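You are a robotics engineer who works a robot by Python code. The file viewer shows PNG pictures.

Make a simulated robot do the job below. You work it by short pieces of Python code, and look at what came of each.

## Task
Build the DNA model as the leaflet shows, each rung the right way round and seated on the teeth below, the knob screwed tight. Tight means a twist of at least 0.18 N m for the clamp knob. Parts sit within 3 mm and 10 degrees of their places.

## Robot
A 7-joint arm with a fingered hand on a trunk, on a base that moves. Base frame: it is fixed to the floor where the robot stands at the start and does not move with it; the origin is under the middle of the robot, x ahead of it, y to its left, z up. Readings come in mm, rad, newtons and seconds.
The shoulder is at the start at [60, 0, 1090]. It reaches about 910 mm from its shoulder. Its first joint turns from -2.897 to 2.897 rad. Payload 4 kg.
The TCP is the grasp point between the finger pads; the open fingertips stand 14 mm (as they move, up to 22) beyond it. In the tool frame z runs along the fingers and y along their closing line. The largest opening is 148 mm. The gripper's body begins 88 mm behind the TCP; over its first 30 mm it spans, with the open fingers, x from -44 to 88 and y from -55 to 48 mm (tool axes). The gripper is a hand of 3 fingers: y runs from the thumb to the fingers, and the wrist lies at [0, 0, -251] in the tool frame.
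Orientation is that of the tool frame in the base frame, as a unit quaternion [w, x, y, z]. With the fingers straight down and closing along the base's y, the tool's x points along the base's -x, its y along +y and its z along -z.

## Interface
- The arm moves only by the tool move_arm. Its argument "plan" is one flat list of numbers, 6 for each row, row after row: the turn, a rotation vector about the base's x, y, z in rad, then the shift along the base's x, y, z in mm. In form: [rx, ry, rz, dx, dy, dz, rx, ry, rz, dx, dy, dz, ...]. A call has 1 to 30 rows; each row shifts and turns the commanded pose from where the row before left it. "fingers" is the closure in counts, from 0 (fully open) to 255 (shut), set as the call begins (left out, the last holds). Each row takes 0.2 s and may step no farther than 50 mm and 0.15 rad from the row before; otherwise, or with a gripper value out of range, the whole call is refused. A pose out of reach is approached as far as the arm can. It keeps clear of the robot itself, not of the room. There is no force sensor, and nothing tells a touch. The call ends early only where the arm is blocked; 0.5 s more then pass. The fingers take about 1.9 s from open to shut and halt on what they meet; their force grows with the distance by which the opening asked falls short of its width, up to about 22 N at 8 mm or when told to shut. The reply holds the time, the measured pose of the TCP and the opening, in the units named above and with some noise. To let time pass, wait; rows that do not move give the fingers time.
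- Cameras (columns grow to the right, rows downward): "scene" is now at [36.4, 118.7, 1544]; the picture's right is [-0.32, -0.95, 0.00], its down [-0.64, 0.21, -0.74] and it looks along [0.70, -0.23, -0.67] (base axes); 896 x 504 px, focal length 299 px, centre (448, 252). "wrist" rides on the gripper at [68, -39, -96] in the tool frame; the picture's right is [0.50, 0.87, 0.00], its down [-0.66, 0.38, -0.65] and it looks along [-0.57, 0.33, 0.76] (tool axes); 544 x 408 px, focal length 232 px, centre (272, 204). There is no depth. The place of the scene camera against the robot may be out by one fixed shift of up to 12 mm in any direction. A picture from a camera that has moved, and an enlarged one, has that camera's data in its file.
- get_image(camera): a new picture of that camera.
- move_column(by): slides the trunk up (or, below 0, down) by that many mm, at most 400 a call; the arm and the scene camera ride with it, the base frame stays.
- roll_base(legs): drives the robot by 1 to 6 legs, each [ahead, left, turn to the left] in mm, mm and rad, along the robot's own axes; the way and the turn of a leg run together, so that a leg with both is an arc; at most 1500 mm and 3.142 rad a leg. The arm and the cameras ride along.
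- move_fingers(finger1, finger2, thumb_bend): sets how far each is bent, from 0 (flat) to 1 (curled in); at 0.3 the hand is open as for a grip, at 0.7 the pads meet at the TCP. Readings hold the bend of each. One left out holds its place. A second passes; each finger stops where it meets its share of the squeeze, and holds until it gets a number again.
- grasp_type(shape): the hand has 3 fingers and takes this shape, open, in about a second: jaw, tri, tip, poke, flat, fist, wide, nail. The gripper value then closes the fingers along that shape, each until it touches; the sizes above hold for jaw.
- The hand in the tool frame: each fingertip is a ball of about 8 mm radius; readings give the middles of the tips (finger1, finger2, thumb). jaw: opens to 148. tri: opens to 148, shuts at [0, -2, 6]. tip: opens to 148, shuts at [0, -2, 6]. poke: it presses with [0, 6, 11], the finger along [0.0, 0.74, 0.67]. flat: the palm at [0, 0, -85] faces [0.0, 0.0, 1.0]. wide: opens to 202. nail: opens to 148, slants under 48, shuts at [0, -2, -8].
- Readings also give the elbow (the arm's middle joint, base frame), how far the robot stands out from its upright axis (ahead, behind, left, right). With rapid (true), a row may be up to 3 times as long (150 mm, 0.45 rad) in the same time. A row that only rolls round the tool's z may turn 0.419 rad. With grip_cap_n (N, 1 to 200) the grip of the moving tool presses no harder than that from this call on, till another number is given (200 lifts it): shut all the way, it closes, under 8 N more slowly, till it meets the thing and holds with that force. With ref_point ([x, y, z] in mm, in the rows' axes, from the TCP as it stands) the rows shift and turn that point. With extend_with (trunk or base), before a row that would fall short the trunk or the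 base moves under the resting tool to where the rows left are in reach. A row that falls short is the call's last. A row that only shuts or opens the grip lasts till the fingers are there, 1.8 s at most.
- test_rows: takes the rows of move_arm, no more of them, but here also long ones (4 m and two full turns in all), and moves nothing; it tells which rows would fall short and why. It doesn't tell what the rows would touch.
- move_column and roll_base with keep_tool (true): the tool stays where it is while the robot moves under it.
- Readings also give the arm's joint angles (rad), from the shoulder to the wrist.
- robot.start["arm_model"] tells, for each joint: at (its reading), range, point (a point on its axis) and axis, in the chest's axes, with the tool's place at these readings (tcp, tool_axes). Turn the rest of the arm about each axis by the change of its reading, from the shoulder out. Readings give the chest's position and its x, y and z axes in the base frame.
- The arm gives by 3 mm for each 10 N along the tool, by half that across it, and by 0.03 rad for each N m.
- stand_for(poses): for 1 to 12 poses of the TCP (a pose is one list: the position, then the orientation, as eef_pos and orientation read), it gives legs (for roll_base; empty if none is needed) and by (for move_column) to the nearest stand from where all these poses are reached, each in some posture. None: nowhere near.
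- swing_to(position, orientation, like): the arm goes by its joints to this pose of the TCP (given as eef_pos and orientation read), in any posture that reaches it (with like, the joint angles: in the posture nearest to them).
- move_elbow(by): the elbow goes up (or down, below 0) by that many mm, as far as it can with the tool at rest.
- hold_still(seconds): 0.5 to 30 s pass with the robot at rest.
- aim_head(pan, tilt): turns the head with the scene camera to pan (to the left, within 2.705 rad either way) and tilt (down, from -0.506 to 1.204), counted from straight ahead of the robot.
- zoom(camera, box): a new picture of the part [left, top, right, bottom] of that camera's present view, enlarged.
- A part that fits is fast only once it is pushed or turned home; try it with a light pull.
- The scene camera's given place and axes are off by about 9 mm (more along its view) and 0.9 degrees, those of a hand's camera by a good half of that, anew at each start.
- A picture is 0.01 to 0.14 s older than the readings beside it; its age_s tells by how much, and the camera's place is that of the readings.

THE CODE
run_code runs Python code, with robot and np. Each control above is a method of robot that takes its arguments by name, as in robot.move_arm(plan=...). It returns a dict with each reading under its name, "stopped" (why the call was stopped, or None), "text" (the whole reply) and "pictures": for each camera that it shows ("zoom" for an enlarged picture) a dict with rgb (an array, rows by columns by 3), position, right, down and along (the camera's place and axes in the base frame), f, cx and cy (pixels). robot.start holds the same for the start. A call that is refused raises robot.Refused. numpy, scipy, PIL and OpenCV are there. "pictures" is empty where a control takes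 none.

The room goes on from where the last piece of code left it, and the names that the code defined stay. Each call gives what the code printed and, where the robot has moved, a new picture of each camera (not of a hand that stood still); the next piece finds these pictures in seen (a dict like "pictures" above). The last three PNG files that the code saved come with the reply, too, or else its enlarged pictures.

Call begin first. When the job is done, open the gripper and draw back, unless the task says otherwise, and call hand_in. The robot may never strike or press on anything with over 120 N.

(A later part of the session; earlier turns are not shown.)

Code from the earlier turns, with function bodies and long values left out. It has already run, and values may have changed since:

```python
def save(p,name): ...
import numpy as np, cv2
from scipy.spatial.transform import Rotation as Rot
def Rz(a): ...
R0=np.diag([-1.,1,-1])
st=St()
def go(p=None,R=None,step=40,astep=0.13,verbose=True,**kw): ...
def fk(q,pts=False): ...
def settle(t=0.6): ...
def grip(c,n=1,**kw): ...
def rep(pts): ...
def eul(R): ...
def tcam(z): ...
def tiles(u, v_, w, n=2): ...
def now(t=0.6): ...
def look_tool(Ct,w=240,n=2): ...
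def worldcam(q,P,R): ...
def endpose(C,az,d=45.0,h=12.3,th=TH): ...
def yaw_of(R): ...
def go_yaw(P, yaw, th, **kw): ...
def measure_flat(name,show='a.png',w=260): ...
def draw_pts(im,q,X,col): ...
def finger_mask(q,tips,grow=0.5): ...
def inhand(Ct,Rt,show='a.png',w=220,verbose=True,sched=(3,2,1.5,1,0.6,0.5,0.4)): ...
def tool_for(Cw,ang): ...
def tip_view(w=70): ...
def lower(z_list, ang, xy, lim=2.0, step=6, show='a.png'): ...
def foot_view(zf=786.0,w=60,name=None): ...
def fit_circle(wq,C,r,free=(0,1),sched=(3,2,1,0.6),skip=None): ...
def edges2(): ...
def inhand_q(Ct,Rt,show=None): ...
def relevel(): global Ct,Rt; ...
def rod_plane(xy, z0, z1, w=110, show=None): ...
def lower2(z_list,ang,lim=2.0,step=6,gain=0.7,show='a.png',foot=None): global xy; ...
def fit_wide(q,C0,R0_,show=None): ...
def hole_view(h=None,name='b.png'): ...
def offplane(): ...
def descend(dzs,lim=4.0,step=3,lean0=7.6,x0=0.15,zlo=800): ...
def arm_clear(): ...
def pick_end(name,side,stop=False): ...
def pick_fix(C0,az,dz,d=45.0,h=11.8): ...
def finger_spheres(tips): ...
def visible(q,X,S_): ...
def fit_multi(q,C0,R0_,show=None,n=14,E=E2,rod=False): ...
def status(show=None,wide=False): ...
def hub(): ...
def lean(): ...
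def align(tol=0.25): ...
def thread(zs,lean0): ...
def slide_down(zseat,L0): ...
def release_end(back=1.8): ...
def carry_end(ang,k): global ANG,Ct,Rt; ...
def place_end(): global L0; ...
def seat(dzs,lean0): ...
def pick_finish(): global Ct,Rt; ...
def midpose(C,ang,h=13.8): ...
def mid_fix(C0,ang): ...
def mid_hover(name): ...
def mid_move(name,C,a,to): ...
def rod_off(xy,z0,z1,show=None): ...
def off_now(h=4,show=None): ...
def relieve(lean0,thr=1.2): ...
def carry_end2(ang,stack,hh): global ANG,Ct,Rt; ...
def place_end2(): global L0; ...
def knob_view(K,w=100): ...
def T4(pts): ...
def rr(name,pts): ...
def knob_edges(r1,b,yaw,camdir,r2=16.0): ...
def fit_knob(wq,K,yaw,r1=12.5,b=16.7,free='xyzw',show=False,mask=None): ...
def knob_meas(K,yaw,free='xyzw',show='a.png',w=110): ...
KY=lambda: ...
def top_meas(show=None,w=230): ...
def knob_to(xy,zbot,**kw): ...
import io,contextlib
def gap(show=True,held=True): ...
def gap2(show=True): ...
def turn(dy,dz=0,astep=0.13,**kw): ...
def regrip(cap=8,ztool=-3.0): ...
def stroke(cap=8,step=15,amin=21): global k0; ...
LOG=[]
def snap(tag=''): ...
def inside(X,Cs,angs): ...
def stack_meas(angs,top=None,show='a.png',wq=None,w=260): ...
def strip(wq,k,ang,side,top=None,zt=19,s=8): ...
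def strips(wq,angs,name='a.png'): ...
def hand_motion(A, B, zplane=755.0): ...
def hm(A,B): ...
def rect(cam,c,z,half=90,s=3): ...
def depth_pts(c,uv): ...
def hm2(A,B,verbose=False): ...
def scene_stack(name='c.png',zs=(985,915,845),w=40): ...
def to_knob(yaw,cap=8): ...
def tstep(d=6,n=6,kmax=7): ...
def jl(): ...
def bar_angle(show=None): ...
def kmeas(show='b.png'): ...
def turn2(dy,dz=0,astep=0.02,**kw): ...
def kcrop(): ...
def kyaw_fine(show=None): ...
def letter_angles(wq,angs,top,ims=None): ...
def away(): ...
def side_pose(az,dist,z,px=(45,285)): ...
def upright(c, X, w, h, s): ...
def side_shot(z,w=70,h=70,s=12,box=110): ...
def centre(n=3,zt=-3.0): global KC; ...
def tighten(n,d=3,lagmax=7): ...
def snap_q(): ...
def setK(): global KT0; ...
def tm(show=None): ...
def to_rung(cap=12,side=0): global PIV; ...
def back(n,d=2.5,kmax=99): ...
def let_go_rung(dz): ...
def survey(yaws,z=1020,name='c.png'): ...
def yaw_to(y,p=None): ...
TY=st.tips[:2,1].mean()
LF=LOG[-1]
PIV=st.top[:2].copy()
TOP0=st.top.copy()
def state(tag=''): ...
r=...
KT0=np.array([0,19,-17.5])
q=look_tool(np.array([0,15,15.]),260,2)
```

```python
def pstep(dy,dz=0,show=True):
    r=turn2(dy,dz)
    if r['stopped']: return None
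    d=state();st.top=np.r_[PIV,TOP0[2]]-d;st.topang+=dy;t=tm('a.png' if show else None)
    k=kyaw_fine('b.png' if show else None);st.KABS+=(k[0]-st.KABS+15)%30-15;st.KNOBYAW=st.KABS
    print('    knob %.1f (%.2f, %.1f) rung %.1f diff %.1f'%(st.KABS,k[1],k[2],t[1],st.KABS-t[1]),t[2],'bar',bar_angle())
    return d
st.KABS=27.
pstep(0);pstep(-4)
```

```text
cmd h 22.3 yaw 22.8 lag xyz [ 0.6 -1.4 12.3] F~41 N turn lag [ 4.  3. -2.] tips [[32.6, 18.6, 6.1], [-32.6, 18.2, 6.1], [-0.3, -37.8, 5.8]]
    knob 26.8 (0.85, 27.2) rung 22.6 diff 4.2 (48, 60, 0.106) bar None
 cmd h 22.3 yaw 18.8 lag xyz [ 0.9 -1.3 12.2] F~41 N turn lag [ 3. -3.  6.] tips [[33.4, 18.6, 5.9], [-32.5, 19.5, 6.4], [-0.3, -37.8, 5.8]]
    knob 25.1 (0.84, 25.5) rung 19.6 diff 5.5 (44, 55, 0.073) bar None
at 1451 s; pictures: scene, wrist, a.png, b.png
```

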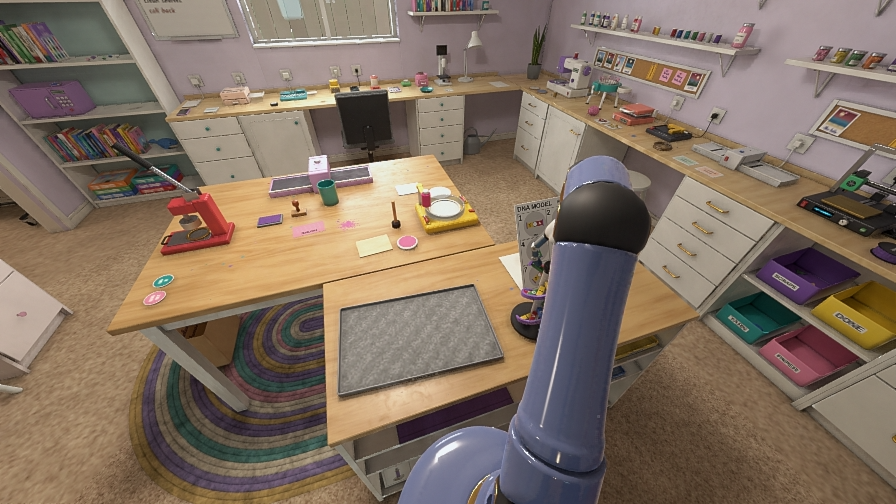

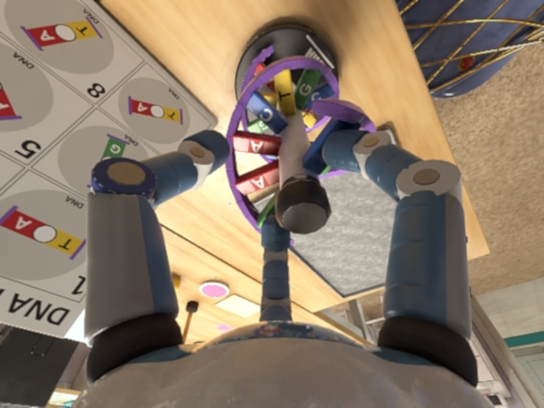

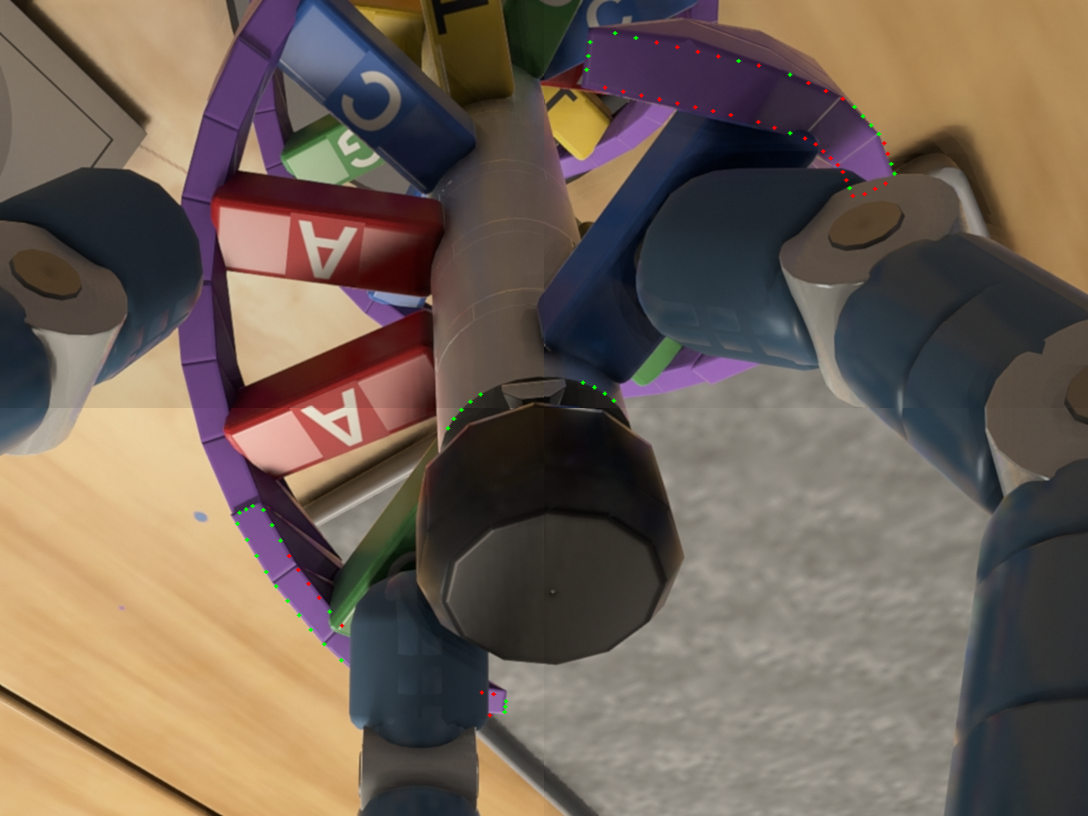

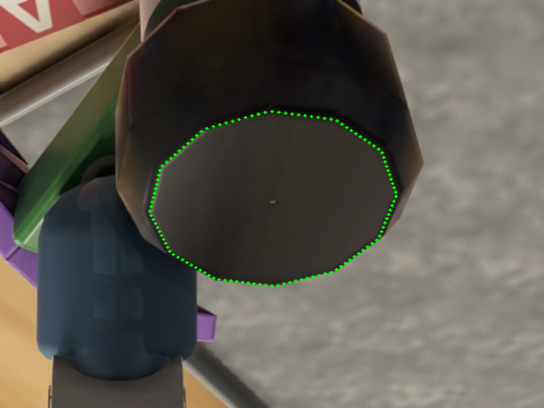

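```python
pstep(0,-3.2,False);pstep(4)
```

```text
cmd h 19.1 yaw 18.8 lag xyz [ 0.6 -1.5 15.3] F~51 N turn lag [ 5. -1.  5.] tips [[33.7, 19.2, 5.7], [-31.9, 19.0, 5.9], [-0.3, -37.8, 5.8]]
    knob 25.0 (0.84, 25.0) rung 18.4 diff 6.6 (44, 52, 0.068) bar 6.85
 cmd h 19.1 yaw 22.8 lag xyz [ 1.3 -1.  15. ] F~50 N turn lag [ 8.  6. -5.] tips [[32.2, 19.9, 6.3], [-32.0, 17.5, 6.2], [-0.3, -37.8, 5.8]]
    knob 27.4 (0.85, 27.8) rung 20.6 diff 6.8 (50, 64, 0.094) bar 7.26
at 1457 s; pictures: scene, wrist, a.png, b.png
```

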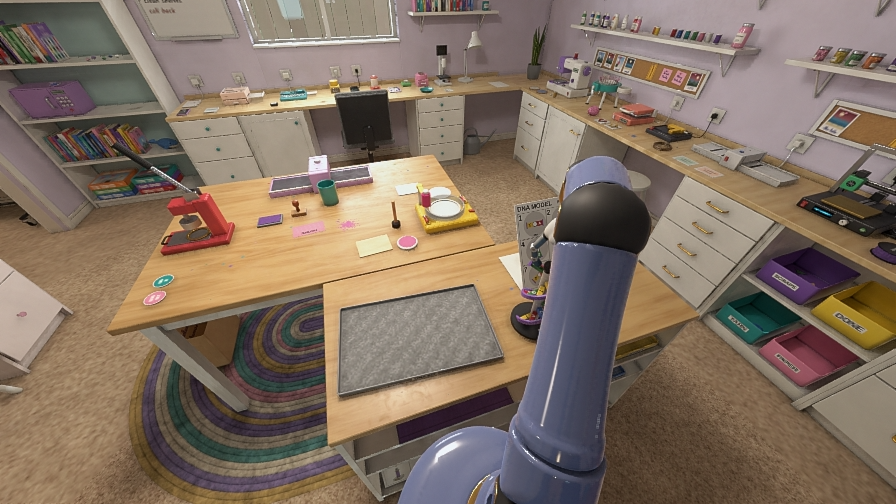

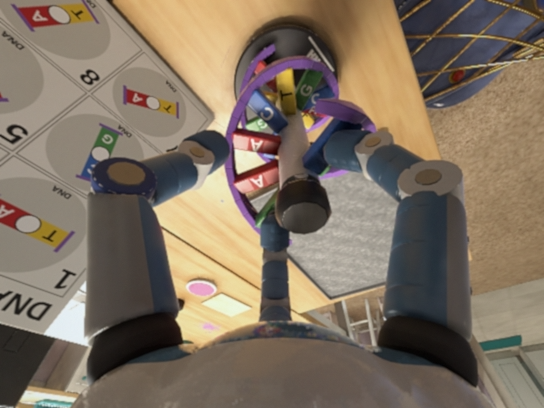

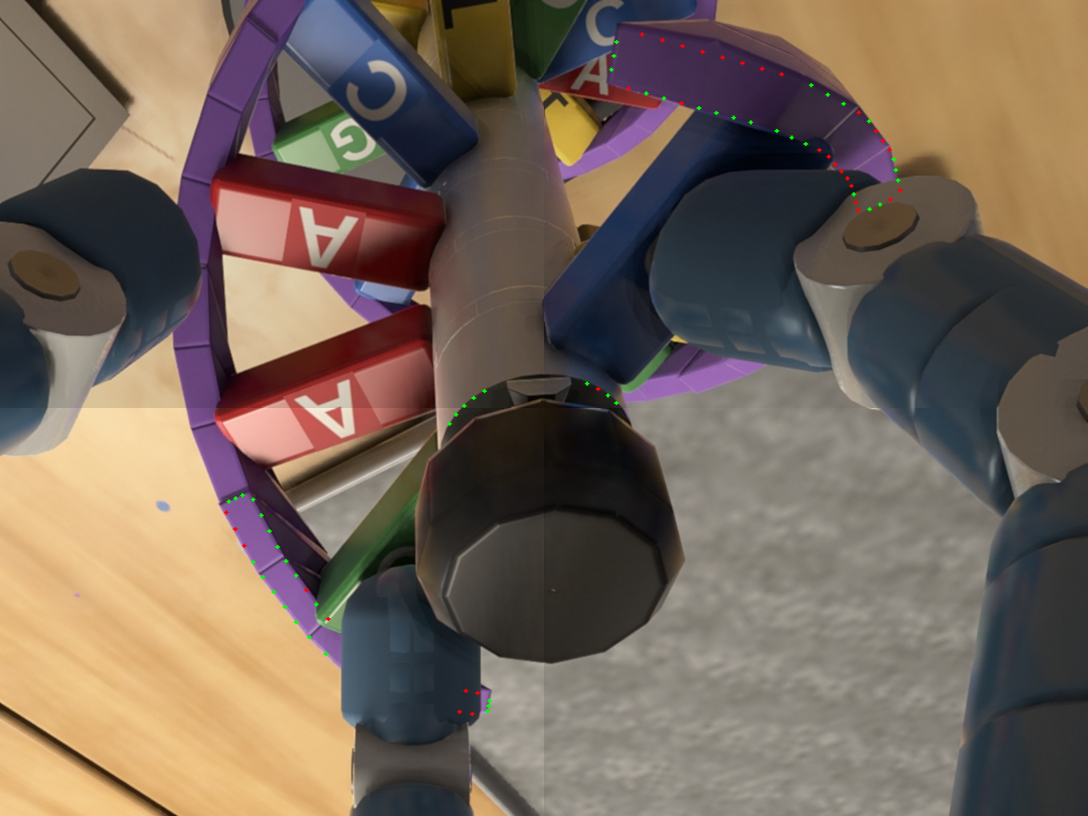

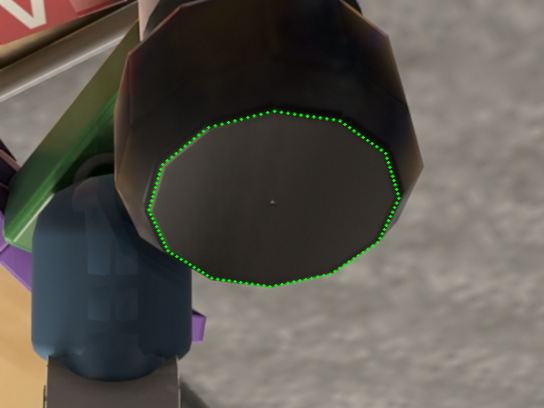

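```python
pstep(0,5.0,False)
print(LOG[-1]['j'])
for i in range(4):
    if LOG[-1]['j'][6]<-2.78: break
    d=pstep(4.5)
    if d is None: break
print(LOG[-1]['j'])
```

```text
cmd h 24.1 yaw 22.8 lag xyz [ 0.7 -0.8 10.8] F~36 N turn lag [ 4. -1. -1.] tips [[32.5, 18.3, 5.9], [-33.6, 21.2, 5.7], [-0.3, -37.8, 5.8]]
    knob 28.5 (0.85, 28.4) rung 21.9 diff 6.6 (47, 58, 0.13) bar None
[ 0.606  0.62  -0.087  1.362  0.063  1.168 -2.667]
 cmd h 24.1 yaw 27.3 lag xyz [ 0.3 -0.2 11.1] F~37 N turn lag [ 5.  4. -1.] tips [[32.8, 19.4, 6.5], [-32.5, 18.7, 6.4], [-0.3, -37.8, 5.8]]
    knob 30.0 (0.87, 0.2) rung 24.0 diff 6.0 (44, 54, 0.118) bar None
 cmd h 24.1 yaw 31.8 lag xyz [-0.  -0.1 10. ] F~33 N turn lag [ 6.  6. -7.] tips [[33.0, 18.0, 6.0], [-33.1, 18.6, 6.2], [-0.3, -37.8, 5.8]]
    knob 33.4 (0.86, 3.6) rung 28.2 diff 5.2 (45, 54, 0.104) bar None
[ 0.622  0.627 -0.051  1.352  0.038  1.177 -2.795]
at 1466 s; pictures: scene, wrist, a.png, b.png
```

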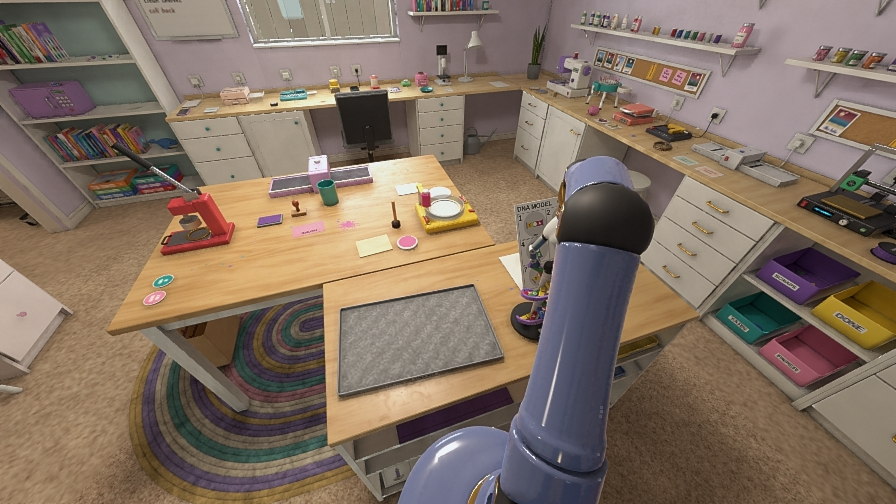

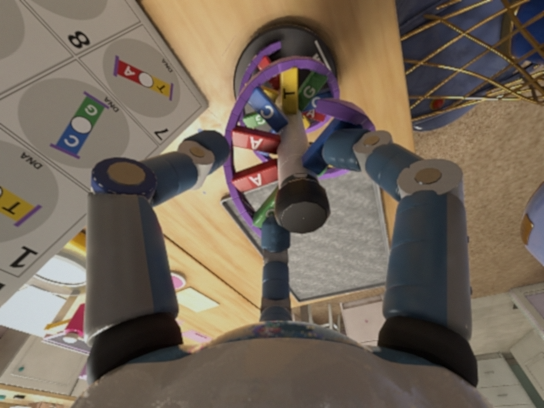

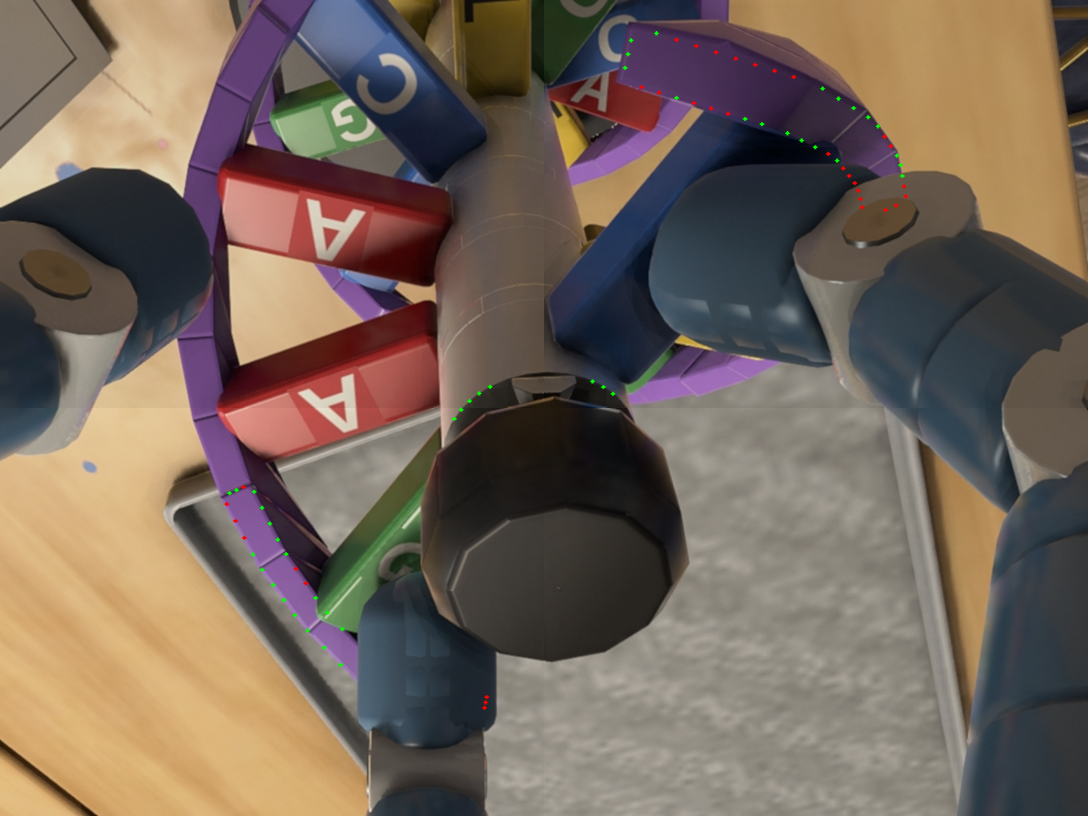

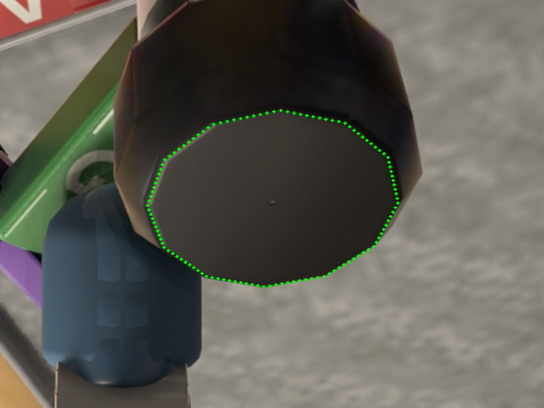

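```python
def lift_off():
    turn2(-1.5,0);go(np.r_[st.p[:2],TOP0[2]+40],step=4,verbose=False)
    go(np.r_[st.p[:2],TOP0[2]+75],step=15,verbose=False)
    st.top=np.r_[PIV,TOP0[2]];print(tm(),tm())
def press_on(side,F=30):
    global PIV,TOP0,LF
    r=grip(140,n=3,grip_cap_n=200);r=grip(152,n=3);r=settle(0.6);st.tips=np.array(r['fingertips'],float);TY=st.tips[:2,1].mean()
    go(np.r_[st.top[:2],st.top[2]+80],verbose=False)
    yaw_to(st.topang-180*side)
    go(st.top-st.R[:,1]*TY+[0,0,70],step=15,verbose=False);print(tm(),tm())
    go(st.top-st.R[:,1]*TY+[0,0,39],step=8,verbose=False);print(tm(),tm('a.png'))
    e=st.R.T@(st.top-st.p)-[0,TY,39];print('off',e.round(2));go(st.p+st.R@np.r_[e[:2]*0.8,0],verbose=False)
    snap_q();LF=LOG[-1];LF['cz']=st.last['chest position'][2];PIV=st.top[:2].copy();TOP0=st.top.copy()
    print(kyaw_fine(),bar_angle())
    h=31.
    for i in range(6):
        r=go(np.r_[st.p[:2],TOP0[2]+h],step=2,verbose=False)
        if r['stopped']: break
        d=state()
        if d[2]*3.33>F-4: break
        h-=min(4,F/3.33-d[2])
    pstep(0)
lift_off()
press_on(1,30)
```

```text
(array([ 590.31, -339.09,  961.36]), np.float64(28.44), (53, 76, 0.098)) (array([ 590.31, -339.09,  961.33]), np.float64(28.44), (55, 76, 0.098))
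(array([ 590.73, -340.52,  962.17]), np.float64(28.29), (71, 80, 0.095)) (array([ 590.75, -340.51,  962.25]), np.float64(28.28), (71, 82, 0.094))
(array([ 591.05, -340.14,  963.46]), np.float64(28.17), (58, 65, 0.064)) (array([ 591.06, -340.14,  963.46]), np.float64(28.16), (60, 66, 0.062))
off [ 0.44 -0.18 -1.21]
(3.6, np.float64(0.8), 3.1) None
 cmd h 31.0 yaw -151.6 lag xyz [ 0.2 -0.   1.4] F~5 N turn lag [-2. -1.  1.] tips [[32.2, 18.7, 6.7], [-32.5, 18.5, 6.1], [-0.2, -37.3, 6.1]]
 cmd h 27.0 yaw -151.6 lag xyz [ 0.7 -0.4  4.5] F~15 N turn lag [-7. -5. -0.] tips [[32.1, 19.1, 6.0], [-32.7, 18.8, 5.7], [-0.2, -37.3, 6.1]]
 cmd h 23.0 yaw -151.6 lag xyz [ 1.  -1.3  8.2] F~27 N turn lag [-12.  -8.  -0.] tips [[32.9, 18.7, 5.6], [-32.4, 18.2, 5.7], [-0.2, -37.3, 6.1]]
 cmd h 23.0 yaw -151.6 lag xyz [ 1.1 -1.3  7.6] F~25 N turn lag [-11. -10.  -1.] tips [[32.3, 19.3, 5.4], [-33.2, 19.3, 4.3], [-0.2, -37.3, 6.1]]
    knob 33.6 (0.80, 3.7) rung 28.3 diff 5.3 (52, 58, 0.094) bar None
at 1492 s; pictures: scene, wrist, a.png, b.png
```

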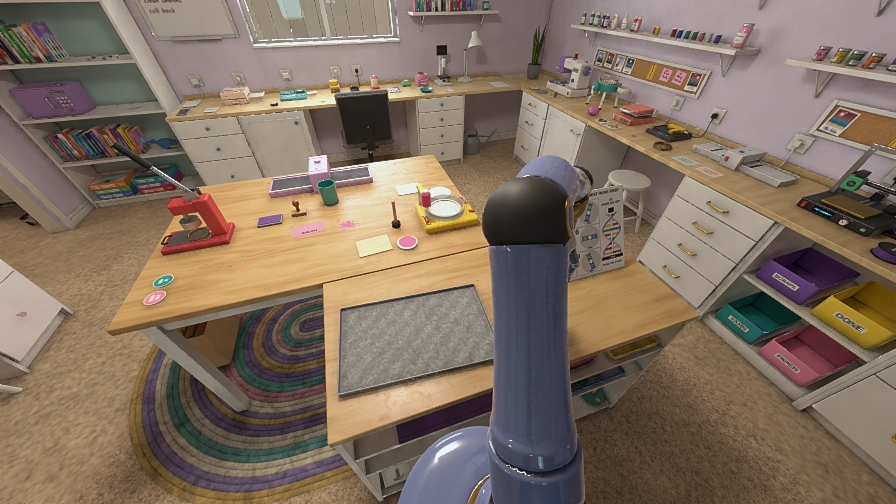

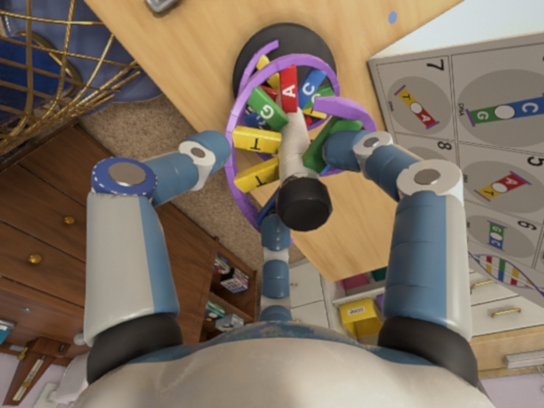

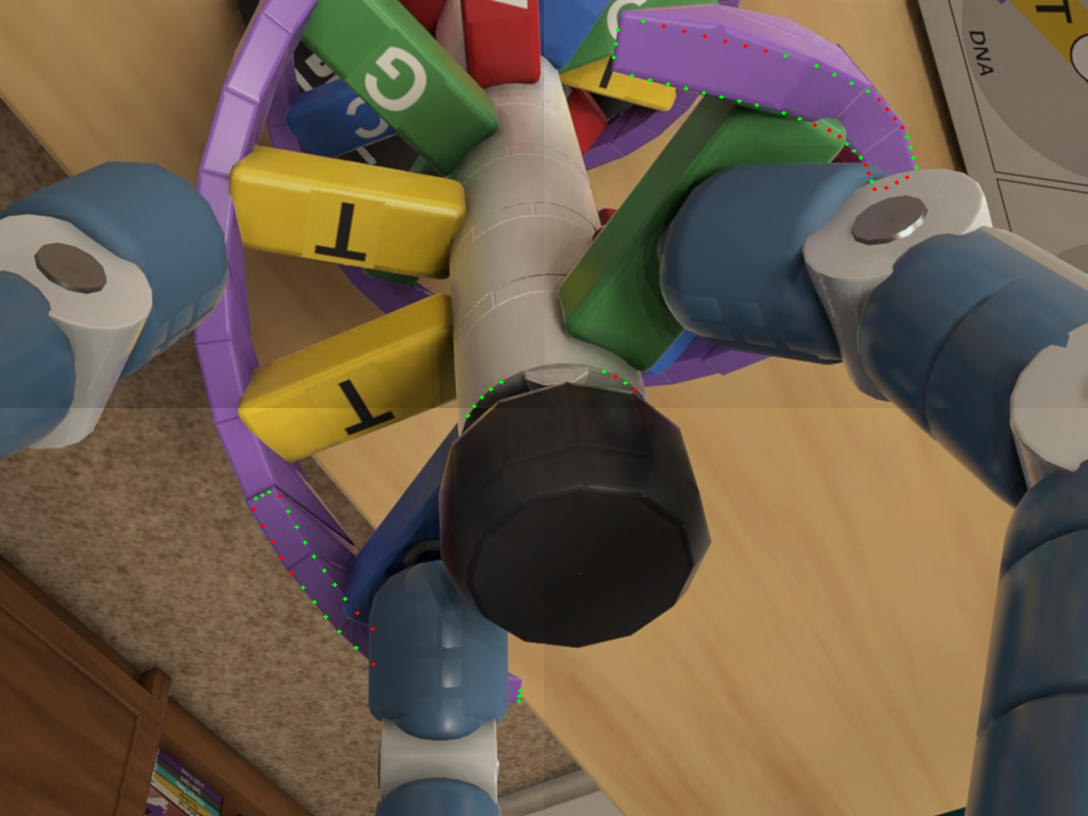

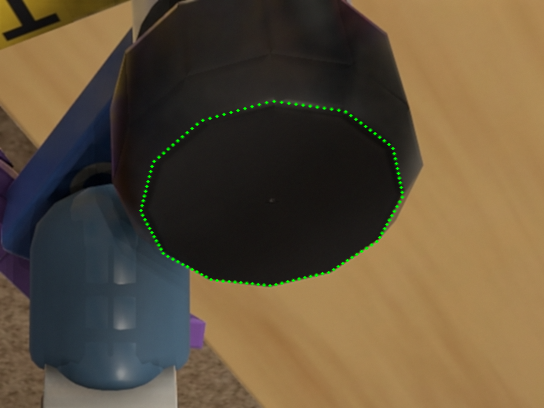

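```python
pstep(0,-1.5,False)
for i in range(5):
    d=pstep(4)
    if d is None or (st.yaw+180)-st.topang>5.5: break
```

```text
cmd h 21.5 yaw -151.6 lag xyz [ 1.3 -0.9  8.8] F~29 N turn lag [-13.  -8.   0.] tips [[32.9, 19.4, 5.8], [-32.4, 18.6, 5.9], [-0.2, -37.3, 6.1]]
    knob 33.7 (0.81, 3.6) rung 28.2 diff 5.5 (55, 61, 0.11) bar None
 cmd h 21.5 yaw -147.6 lag xyz [ 0.8 -1.   9.2] F~30 N turn lag [-15. -12.  -6.] tips [[33.1, 19.6, 6.5], [-32.7, 19.7, 6.1], [-0.2, -37.3, 6.1]]
    knob 35.6 (0.81, 5.7) rung 30.9 diff 4.7 (49, 59, 0.08) bar None
 cmd h 21.5 yaw -143.6 lag xyz [ 0.8 -2.1  9.6] F~32 N turn lag [-17. -17. -10.] tips [[33.7, 19.5, 5.8], [-34.3, 19.3, 5.8], [-0.2, -37.3, 6.1]]
    knob 36.6 (0.84, 6.2) rung 35.6 diff 1.0 (53, 61, 0.167) bar None
 cmd h 21.5 yaw -139.6 lag xyz [ 1.1 -2.4  9.7] F~32 N turn lag [-17. -15. -10.] tips [[33.2, 18.9, 6.4], [-32.4, 18.5, 5.9], [-0.2, -37.3, 6.1]]
    knob 37.0 (0.86, 7.0) rung 39.3 diff -2.3 (43, 53, 0.111) bar None
 cmd h 21.5 yaw -135.6 lag xyz [ 1.6 -1.9  9.5] F~32 N turn lag [-14. -16.  -7.] tips [[32.5, 17.9, 6.5], [-32.3, 18.8, 5.9], [-0.2, -37.3, 6.1]]
    knob 39.5 (0.89, 9.0) rung 40.6 diff -1.1 (48, 61, 0.128) bar None
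 cmd h 21.5 yaw -131.6 lag xyz [ 1.4 -2.1  9.5] F~32 N turn lag [-11. -18.  -8.] tips [[32.9, 19.7, 6.2], [-31.9, 18.7, 5.5], [-0.2, -37.3, 6.1]]
    knob 40.9 (0.90, 10.3) rung 43.5 diff -2.6 (43, 52, 0.12) bar None
at 1511 s; pictures: scene, wrist, a.png, b.png
```

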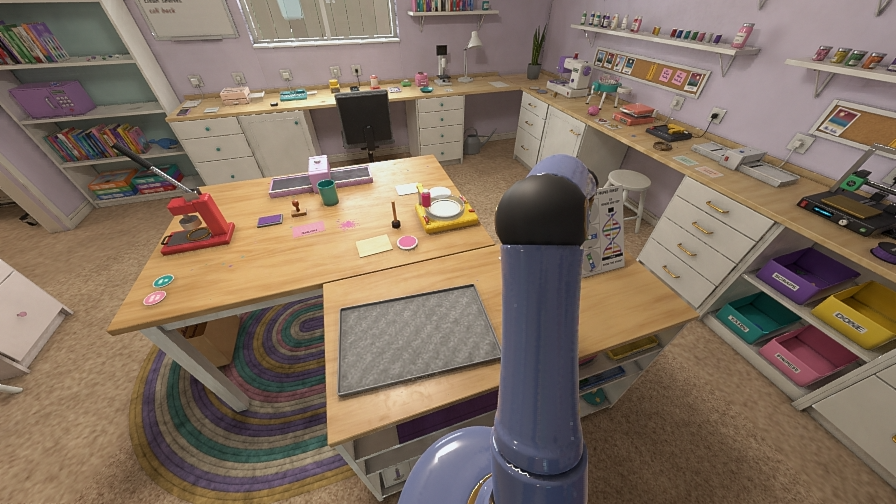

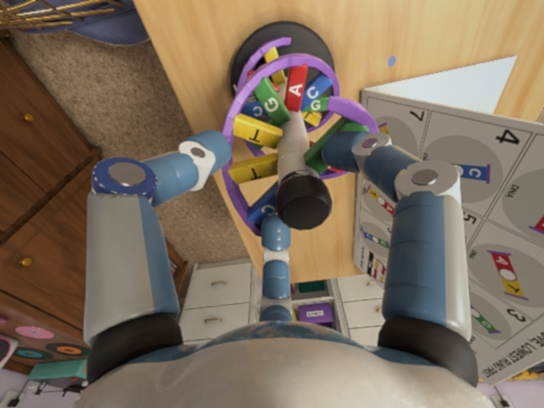

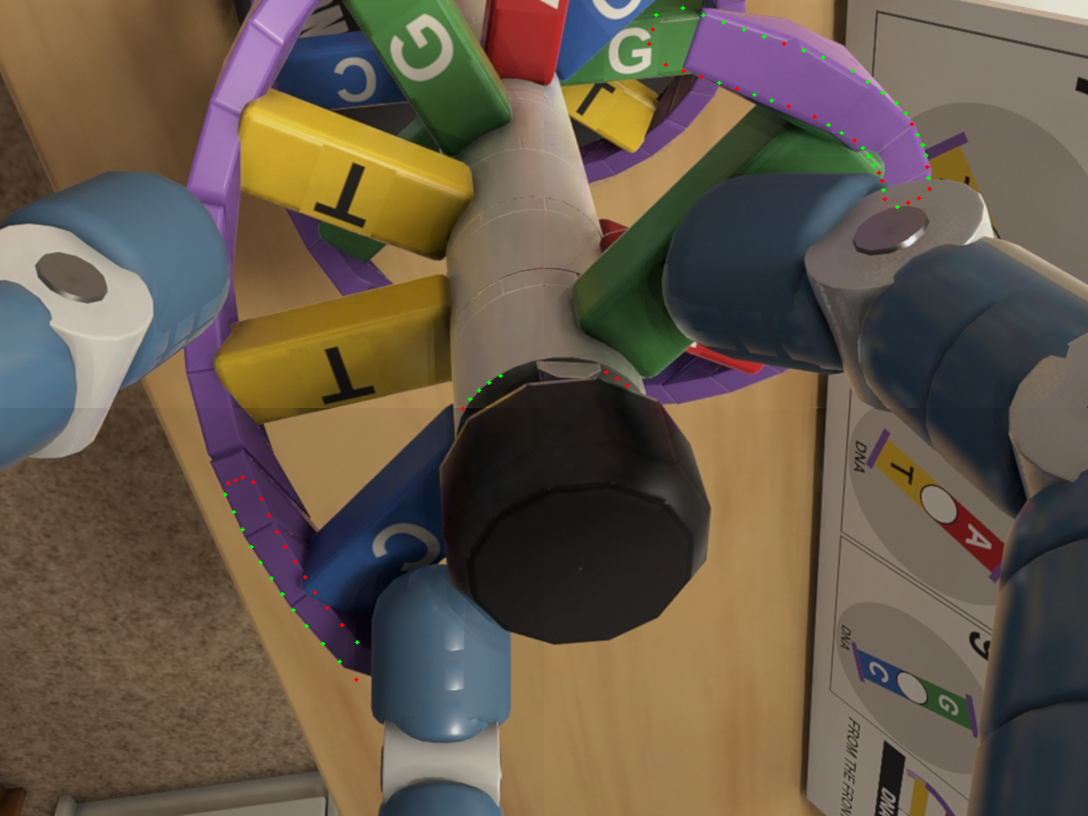

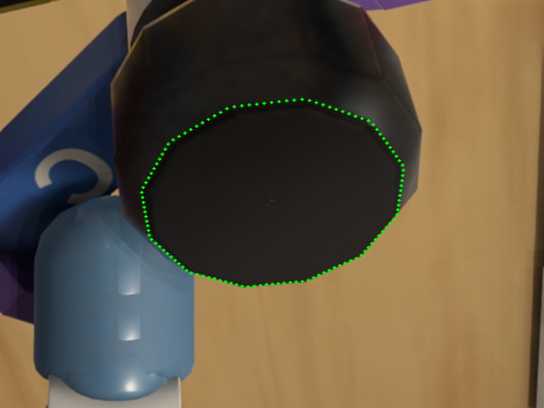

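```python
st.topang=36.
go(np.r_[st.p[:2],TOP0[2]+40],step=4,verbose=False)
go(np.r_[st.p[:2],TOP0[2]+75],step=15,verbose=False)
st.top=np.r_[PIV,TOP0[2]];print(tm(),tm('a.png'))
go(np.r_[st.top[:2],1035],verbose=False);setK();print(kyaw_fine())
survey([-135,-85,-35,10],z=1025)
setK();print(kyaw_fine())
```

```text
(array([ 590.33, -340.7 ,  960.93]), np.float64(37.61), (71, 78, 0.086)) (array([ 590.33, -340.7 ,  960.93]), np.float64(37.58), (71, 78, 0.077))
(8.7, np.float64(0.8), 9.7)
yaw -135 top (array([ 589.53, -339.37,  962.29]), np.float64(37.86), (71, 80, 0.074)) bar None
yaw -85 top (array([ 590.52, -339.78,  962.32]), np.float64(37.56), (81, 87, 0.075)) bar 6.81
yaw -35 top (array([ 590.06, -338.79,  962.6 ]), np.float64(37.95), (82, 96, 0.062)) bar None
yaw 10 top (array([ 590.56, -338.9 ,  963.21]), np.float64(38.32), (70, 78, 0.09)) bar 7.33
1 [] 
2 [] 
3 [5.4] -> 5.4
4 [8.] -> 8.0
5 [ 8.5 10.  10.2] -> 10.0
6 [10.9 11.8 12.8] -> 11.8
7 [ 9.6  9.9 11.6 12.8 10.6] -> 10.6
8 [10.3 10.  11.5 13.5] -> 10.9
9 [12.6 13.7 10.5 12.3] -> 12.4
(9.6, np.float64(0.9), 9.6)
at 1529 s; pictures: scene, wrist, a.png, c.png
```

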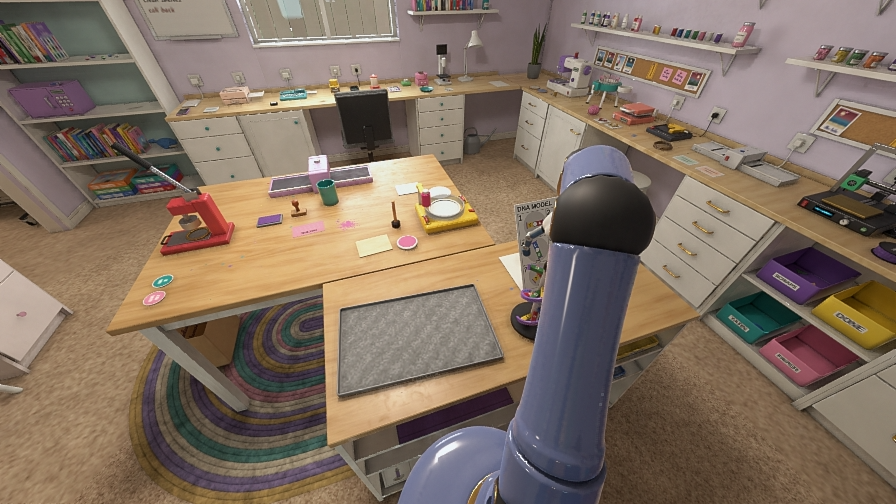

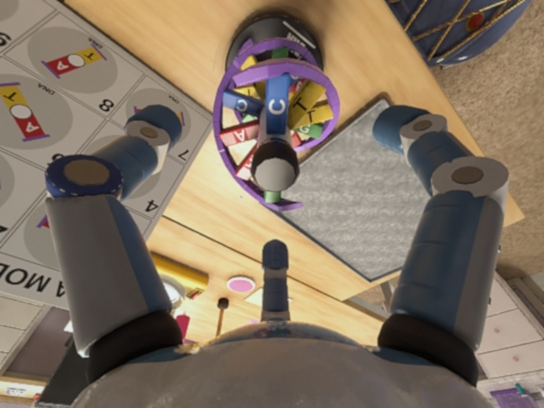

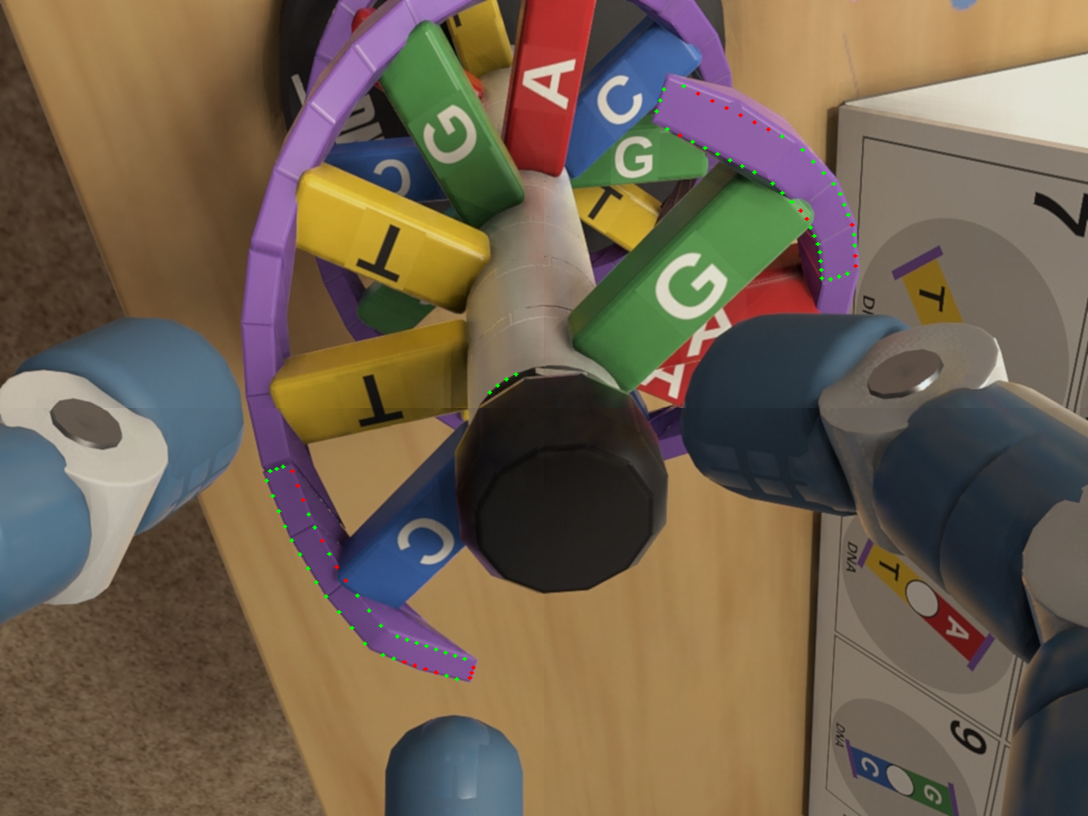

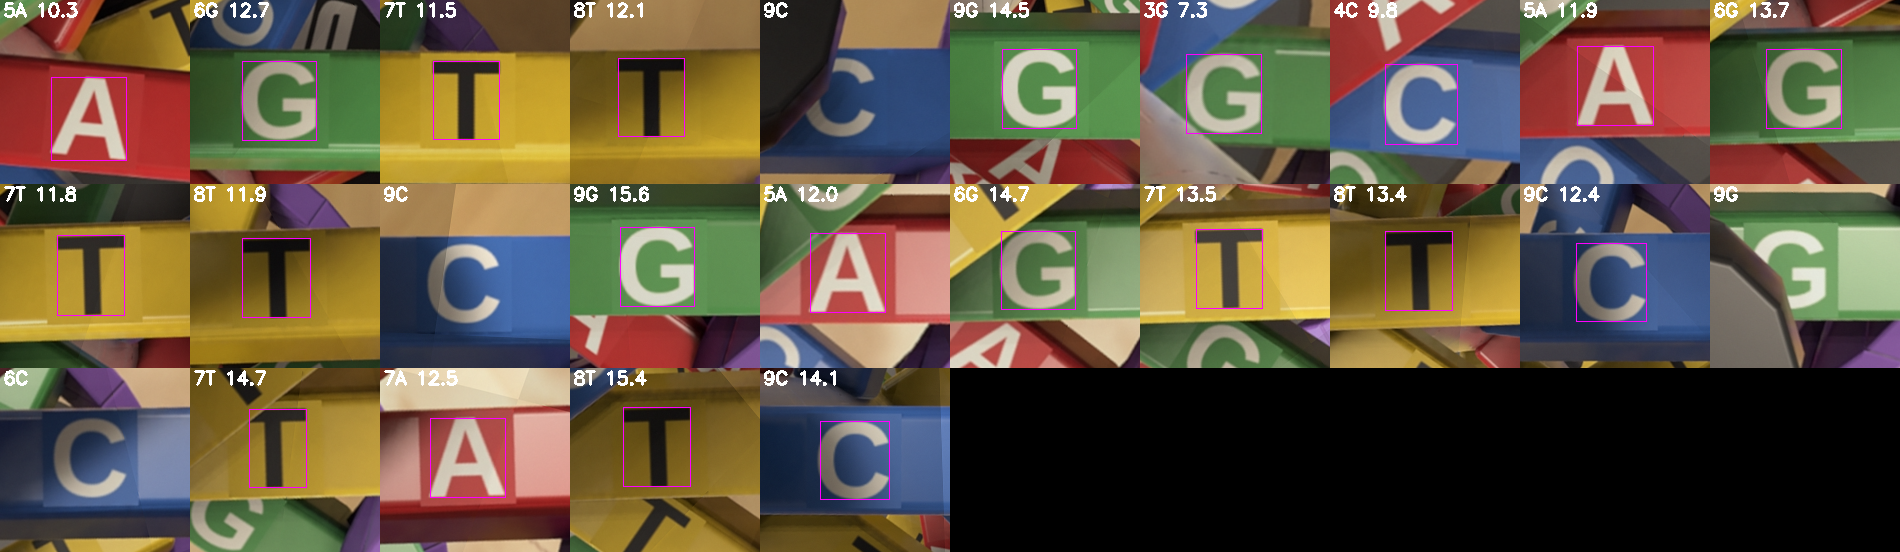

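```python
def grip_knob(yaw,cap=13):
    global KT0
    yaw_to(yaw)
    r=grip(175,n=4,grip_cap_n=cap);st.tips=np.array(r['fingertips'],float);print(tm())
    KT0=np.array([0.1,0.9,-3.3]);st.Kt=KT0.copy()
    go(st.top+[0,0,48]-st.R@np.array([0,0.6,-2.0]),step=8,verbose=False)
    st.kyaw=st.KNOBYAW-st.yaw
    with contextlib.redirect_stdout(io.StringIO()): centre(4)
    r=grip(255,n=4,grip_cap_n=cap); r=settle(0.6); st.tips=np.array(r['fingertips'],float)
    gap2(False);print(kyaw_fine())
    go(st.p+[0,0,-2.5],verbose=False);snap_q();st.lag0=jl();print('lag',st.lag0)
def tighten(n,d=3,lagmax=9,kstop=None):
    for i in range(n):
        turn(-d,0,astep=0.02,verbose=False);snap_q()
        k=kyaw_fine('b.png');k0=st.KABS;st.KABS+=(k[0]-st.KABS+20)%30-20;st.KNOBYAW=st.KABS
        a0=st.topang;best=None
        for fr in (0.15,0.9):
            st.topang=a0+fr*(st.KABS-k0)
            with contextlib.redirect_stdout(io.StringIO()): C,a,ql=top_meas(None)
            if best is None or ql[0]>best[2][0]: best=(C,a,ql)
        st.top,st.topang,ql=best;b=bar_angle()
        print('yaw %.1f knob %.1f (%.2f) rung %.1f diff %.1f bar %s lag %.1f'%(st.yaw,st.KABS,k[1],st.topang,st.KABS-st.topang,b,jl()),ql)
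        if jl()-st.lag0>lagmax or (kstop is not None and st.KABS<kstop): break
st.KNOBYAW=st.KABS=39.6
grip_knob(-5.4)
tighten(12,d=3.5,lagmax=13)
```

```text
(array([ 590.75, -338.82,  962.95]), np.float64(37.59), (71, 76, 0.081))
cmd z 1008.0 yaw -5.4 gap_c 47.80 side [-0.07  0.13] rung [ 591.99 -338.98  961.5 ] ang 37.42 knob in tool [-0.45  1.38 -1.31] kyaw 14.4 (42, 56) (51, 56, 0.066)
(9.2, np.float64(0.84), 9.0)
lag 1.5293908035272485
yaw -8.9 knob 37.0 (0.84) rung 35.7 diff 1.3 bar 6.8 lag 4.4 (42, 46, 0.069)
yaw -12.4 knob 33.3 (0.84) rung 32.1 diff 1.2 bar None lag 3.6 (54, 56, 0.046)
yaw -15.9 knob 29.6 (0.86) rung 28.7 diff 0.9 bar 6.76 lag 3.2 (50, 57, 0.061)
yaw -19.4 knob 26.2 (0.87) rung 25.0 diff 1.2 bar 6.89 lag 2.7 (54, 58, 0.074)
yaw -22.9 knob 23.4 (0.87) rung 22.3 diff 1.1 bar 6.86 lag 2.1 (53, 57, 0.066)
yaw -26.4 knob 20.0 (0.88) rung 18.8 diff 1.2 bar 6.84 lag 3.0 (54, 60, 0.067)
yaw -29.9 knob 16.3 (0.88) rung 15.3 diff 1.0 bar 6.85 lag 2.3 (55, 57, 0.066)
yaw -33.4 knob 13.3 (0.87) rung 12.3 diff 1.0 bar 6.77 lag 4.3 (55, 58, 0.092)
yaw -36.9 knob 9.8 (0.87) rung 8.7 diff 1.1 bar 6.71 lag 3.9 (51, 56, 0.091)
yaw -40.4 knob 9.1 (0.85) rung 8.2 diff 0.9 bar 6.37 lag 10.7 (46, 51, 0.052)
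yaw -43.9 knob 8.7 (0.84) rung 8.0 diff 0.7 bar 6.14 lag 13.4 (48, 55, 0.069)
yaw -47.4 knob 8.3 (0.82) rung 7.6 diff 0.7 bar 5.66 lag 12.4 (49, 56, 0.072)
at 1579 s; pictures: scene, wrist, b.png
```

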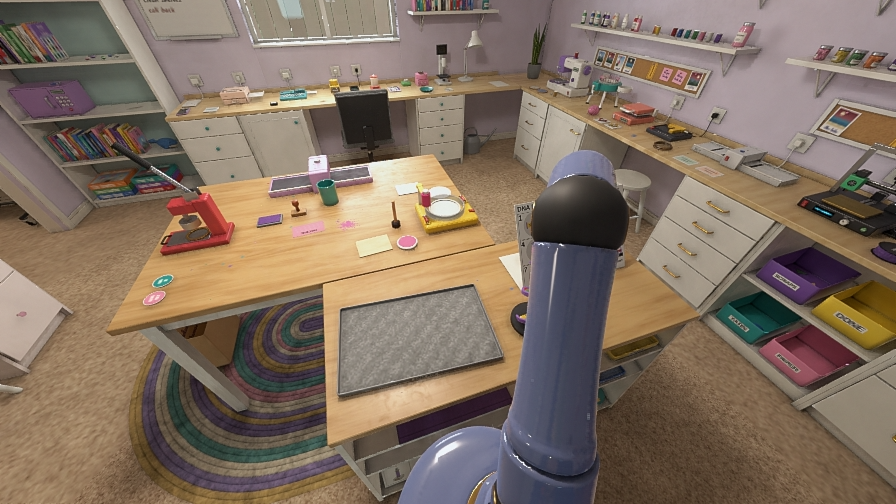

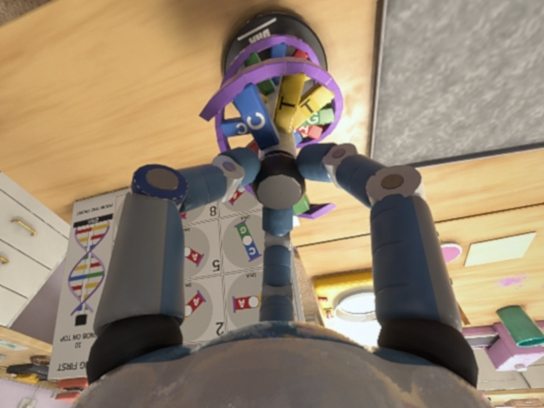

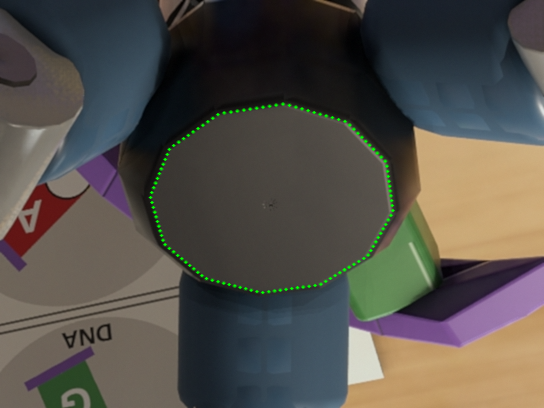

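```python
r=grip(175,n=4); r=settle(0.5); st.tips=np.array(r['fingertips'],float)
go(st.p+[0,0,25],step=8,verbose=False)
def free_meas(tag=''):
    a0=st.topang;best=None;T0=st.top.copy()
    for da in (0,-4,4,-8,8):
        st.topang=a0+da;st.top=T0.copy();setK()
        with contextlib.redirect_stdout(io.StringIO()): C,a,ql=top_meas(None)
        if best is None or ql[0]>best[2][0]: best=(C,a,ql)
        if ql[0]>66: break
    st.top,st.topang,ql=best;tm('a.png')
    k=kyaw_fine();st.KABS+=(k[0]-st.KABS+15)%30-15;st.KNOBYAW=st.KABS
    print(tag,'FREE knob %.1f (%.2f) rung %.1f diff %.1f'%(st.KABS,k[1],st.topang,st.KABS-st.topang),ql,'top',st.top.round(1),'bar',bar_angle())
free_meas()
def press_on(side,F=30,quiet=True):
    global PIV,TOP0,LF
    with contextlib.redirect_stdout(io.StringIO()):
        r=grip(140,n=3,grip_cap_n=200);r=grip(152,n=3);r=settle(0.6);st.tips=np.array(r['fingertips'],float);TY=st.tips[:2,1].mean()
        go(np.r_[st.p[:2],st.top[2]+72],verbose=False)
        yaw_to(st.topang-180*side,np.r_[st.top[:2],st.top[2]+72])
        go(st.top-st.R[:,1]*TY+[0,0,65],step=15,verbose=False);tm()
        go(st.top-st.R[:,1]*TY+[0,0,39],step=8,verbose=False);tm();tm()
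        e=st.R.T@(st.top-st.p)-[0,TY,39];go(st.p+st.R@np.r_[e[:2]*0.8,0],verbose=False)
        snap_q();LF=LOG[-1];LF['cz']=st.last['chest position'][2];PIV=st.top[:2].copy();TOP0=st.top.copy()
    print('off',e.round(2));h=28.
    for i in range(8):
        r=go(np.r_[st.p[:2],TOP0[2]+h],step=2,verbose=False)
        if r['stopped']: return None
        d=state()
        if d[2]*3.33>F-3: break
        h-=min(5,F/3.33-d[2])
    return d
def shot(name='b.png'): save(look_tool(np.array([0,15,15.]),240,2),name)
d=press_on(0,60);shot()
```

```text
FREE knob 9.2 (0.85) rung 8.6 diff 0.6 (69, 76, 0.093) top [ 590.2 -337.6  962.2] bar 6.6
off [ 0.05  0.23 -0.54]
 cmd h 28.0 yaw 8.6 lag xyz [-0.3  0.1  5.7] F~19 N turn lag [ 3. -0. -1.] tips [[32.1, 18.5, 6.1], [-33.7, 19.1, 6.4], [-0.4, -38.0, 6.1]]
 cmd h 23.0 yaw 8.6 lag xyz [0.9 0.1 8.7] F~29 N turn lag [ 6. -0.  0.] tips [[32.3, 19.0, 5.3], [-33.7, 19.1, 6.4], [-0.4, -38.0, 6.1]]
 cmd h 18.0 yaw 8.6 lag xyz [ 1.2  0.3 13.1] F~44 N turn lag [ 8. -1.  0.] tips [[32.7, 18.9, 5.5], [-33.1, 19.1, 5.8], [-0.4, -38.0, 6.1]]
 cmd h 13.1 yaw 8.6 lag xyz [ 0.3 -1.4 18. ] F~60 N turn lag [11. -1. -2.] tips [[32.5, 19.1, 4.9], [-33.5, 19.2, 6.4], [-0.4, -38.0, 6.1]]
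at 1603 s; pictures: scene, wrist, a.png, b.png
```

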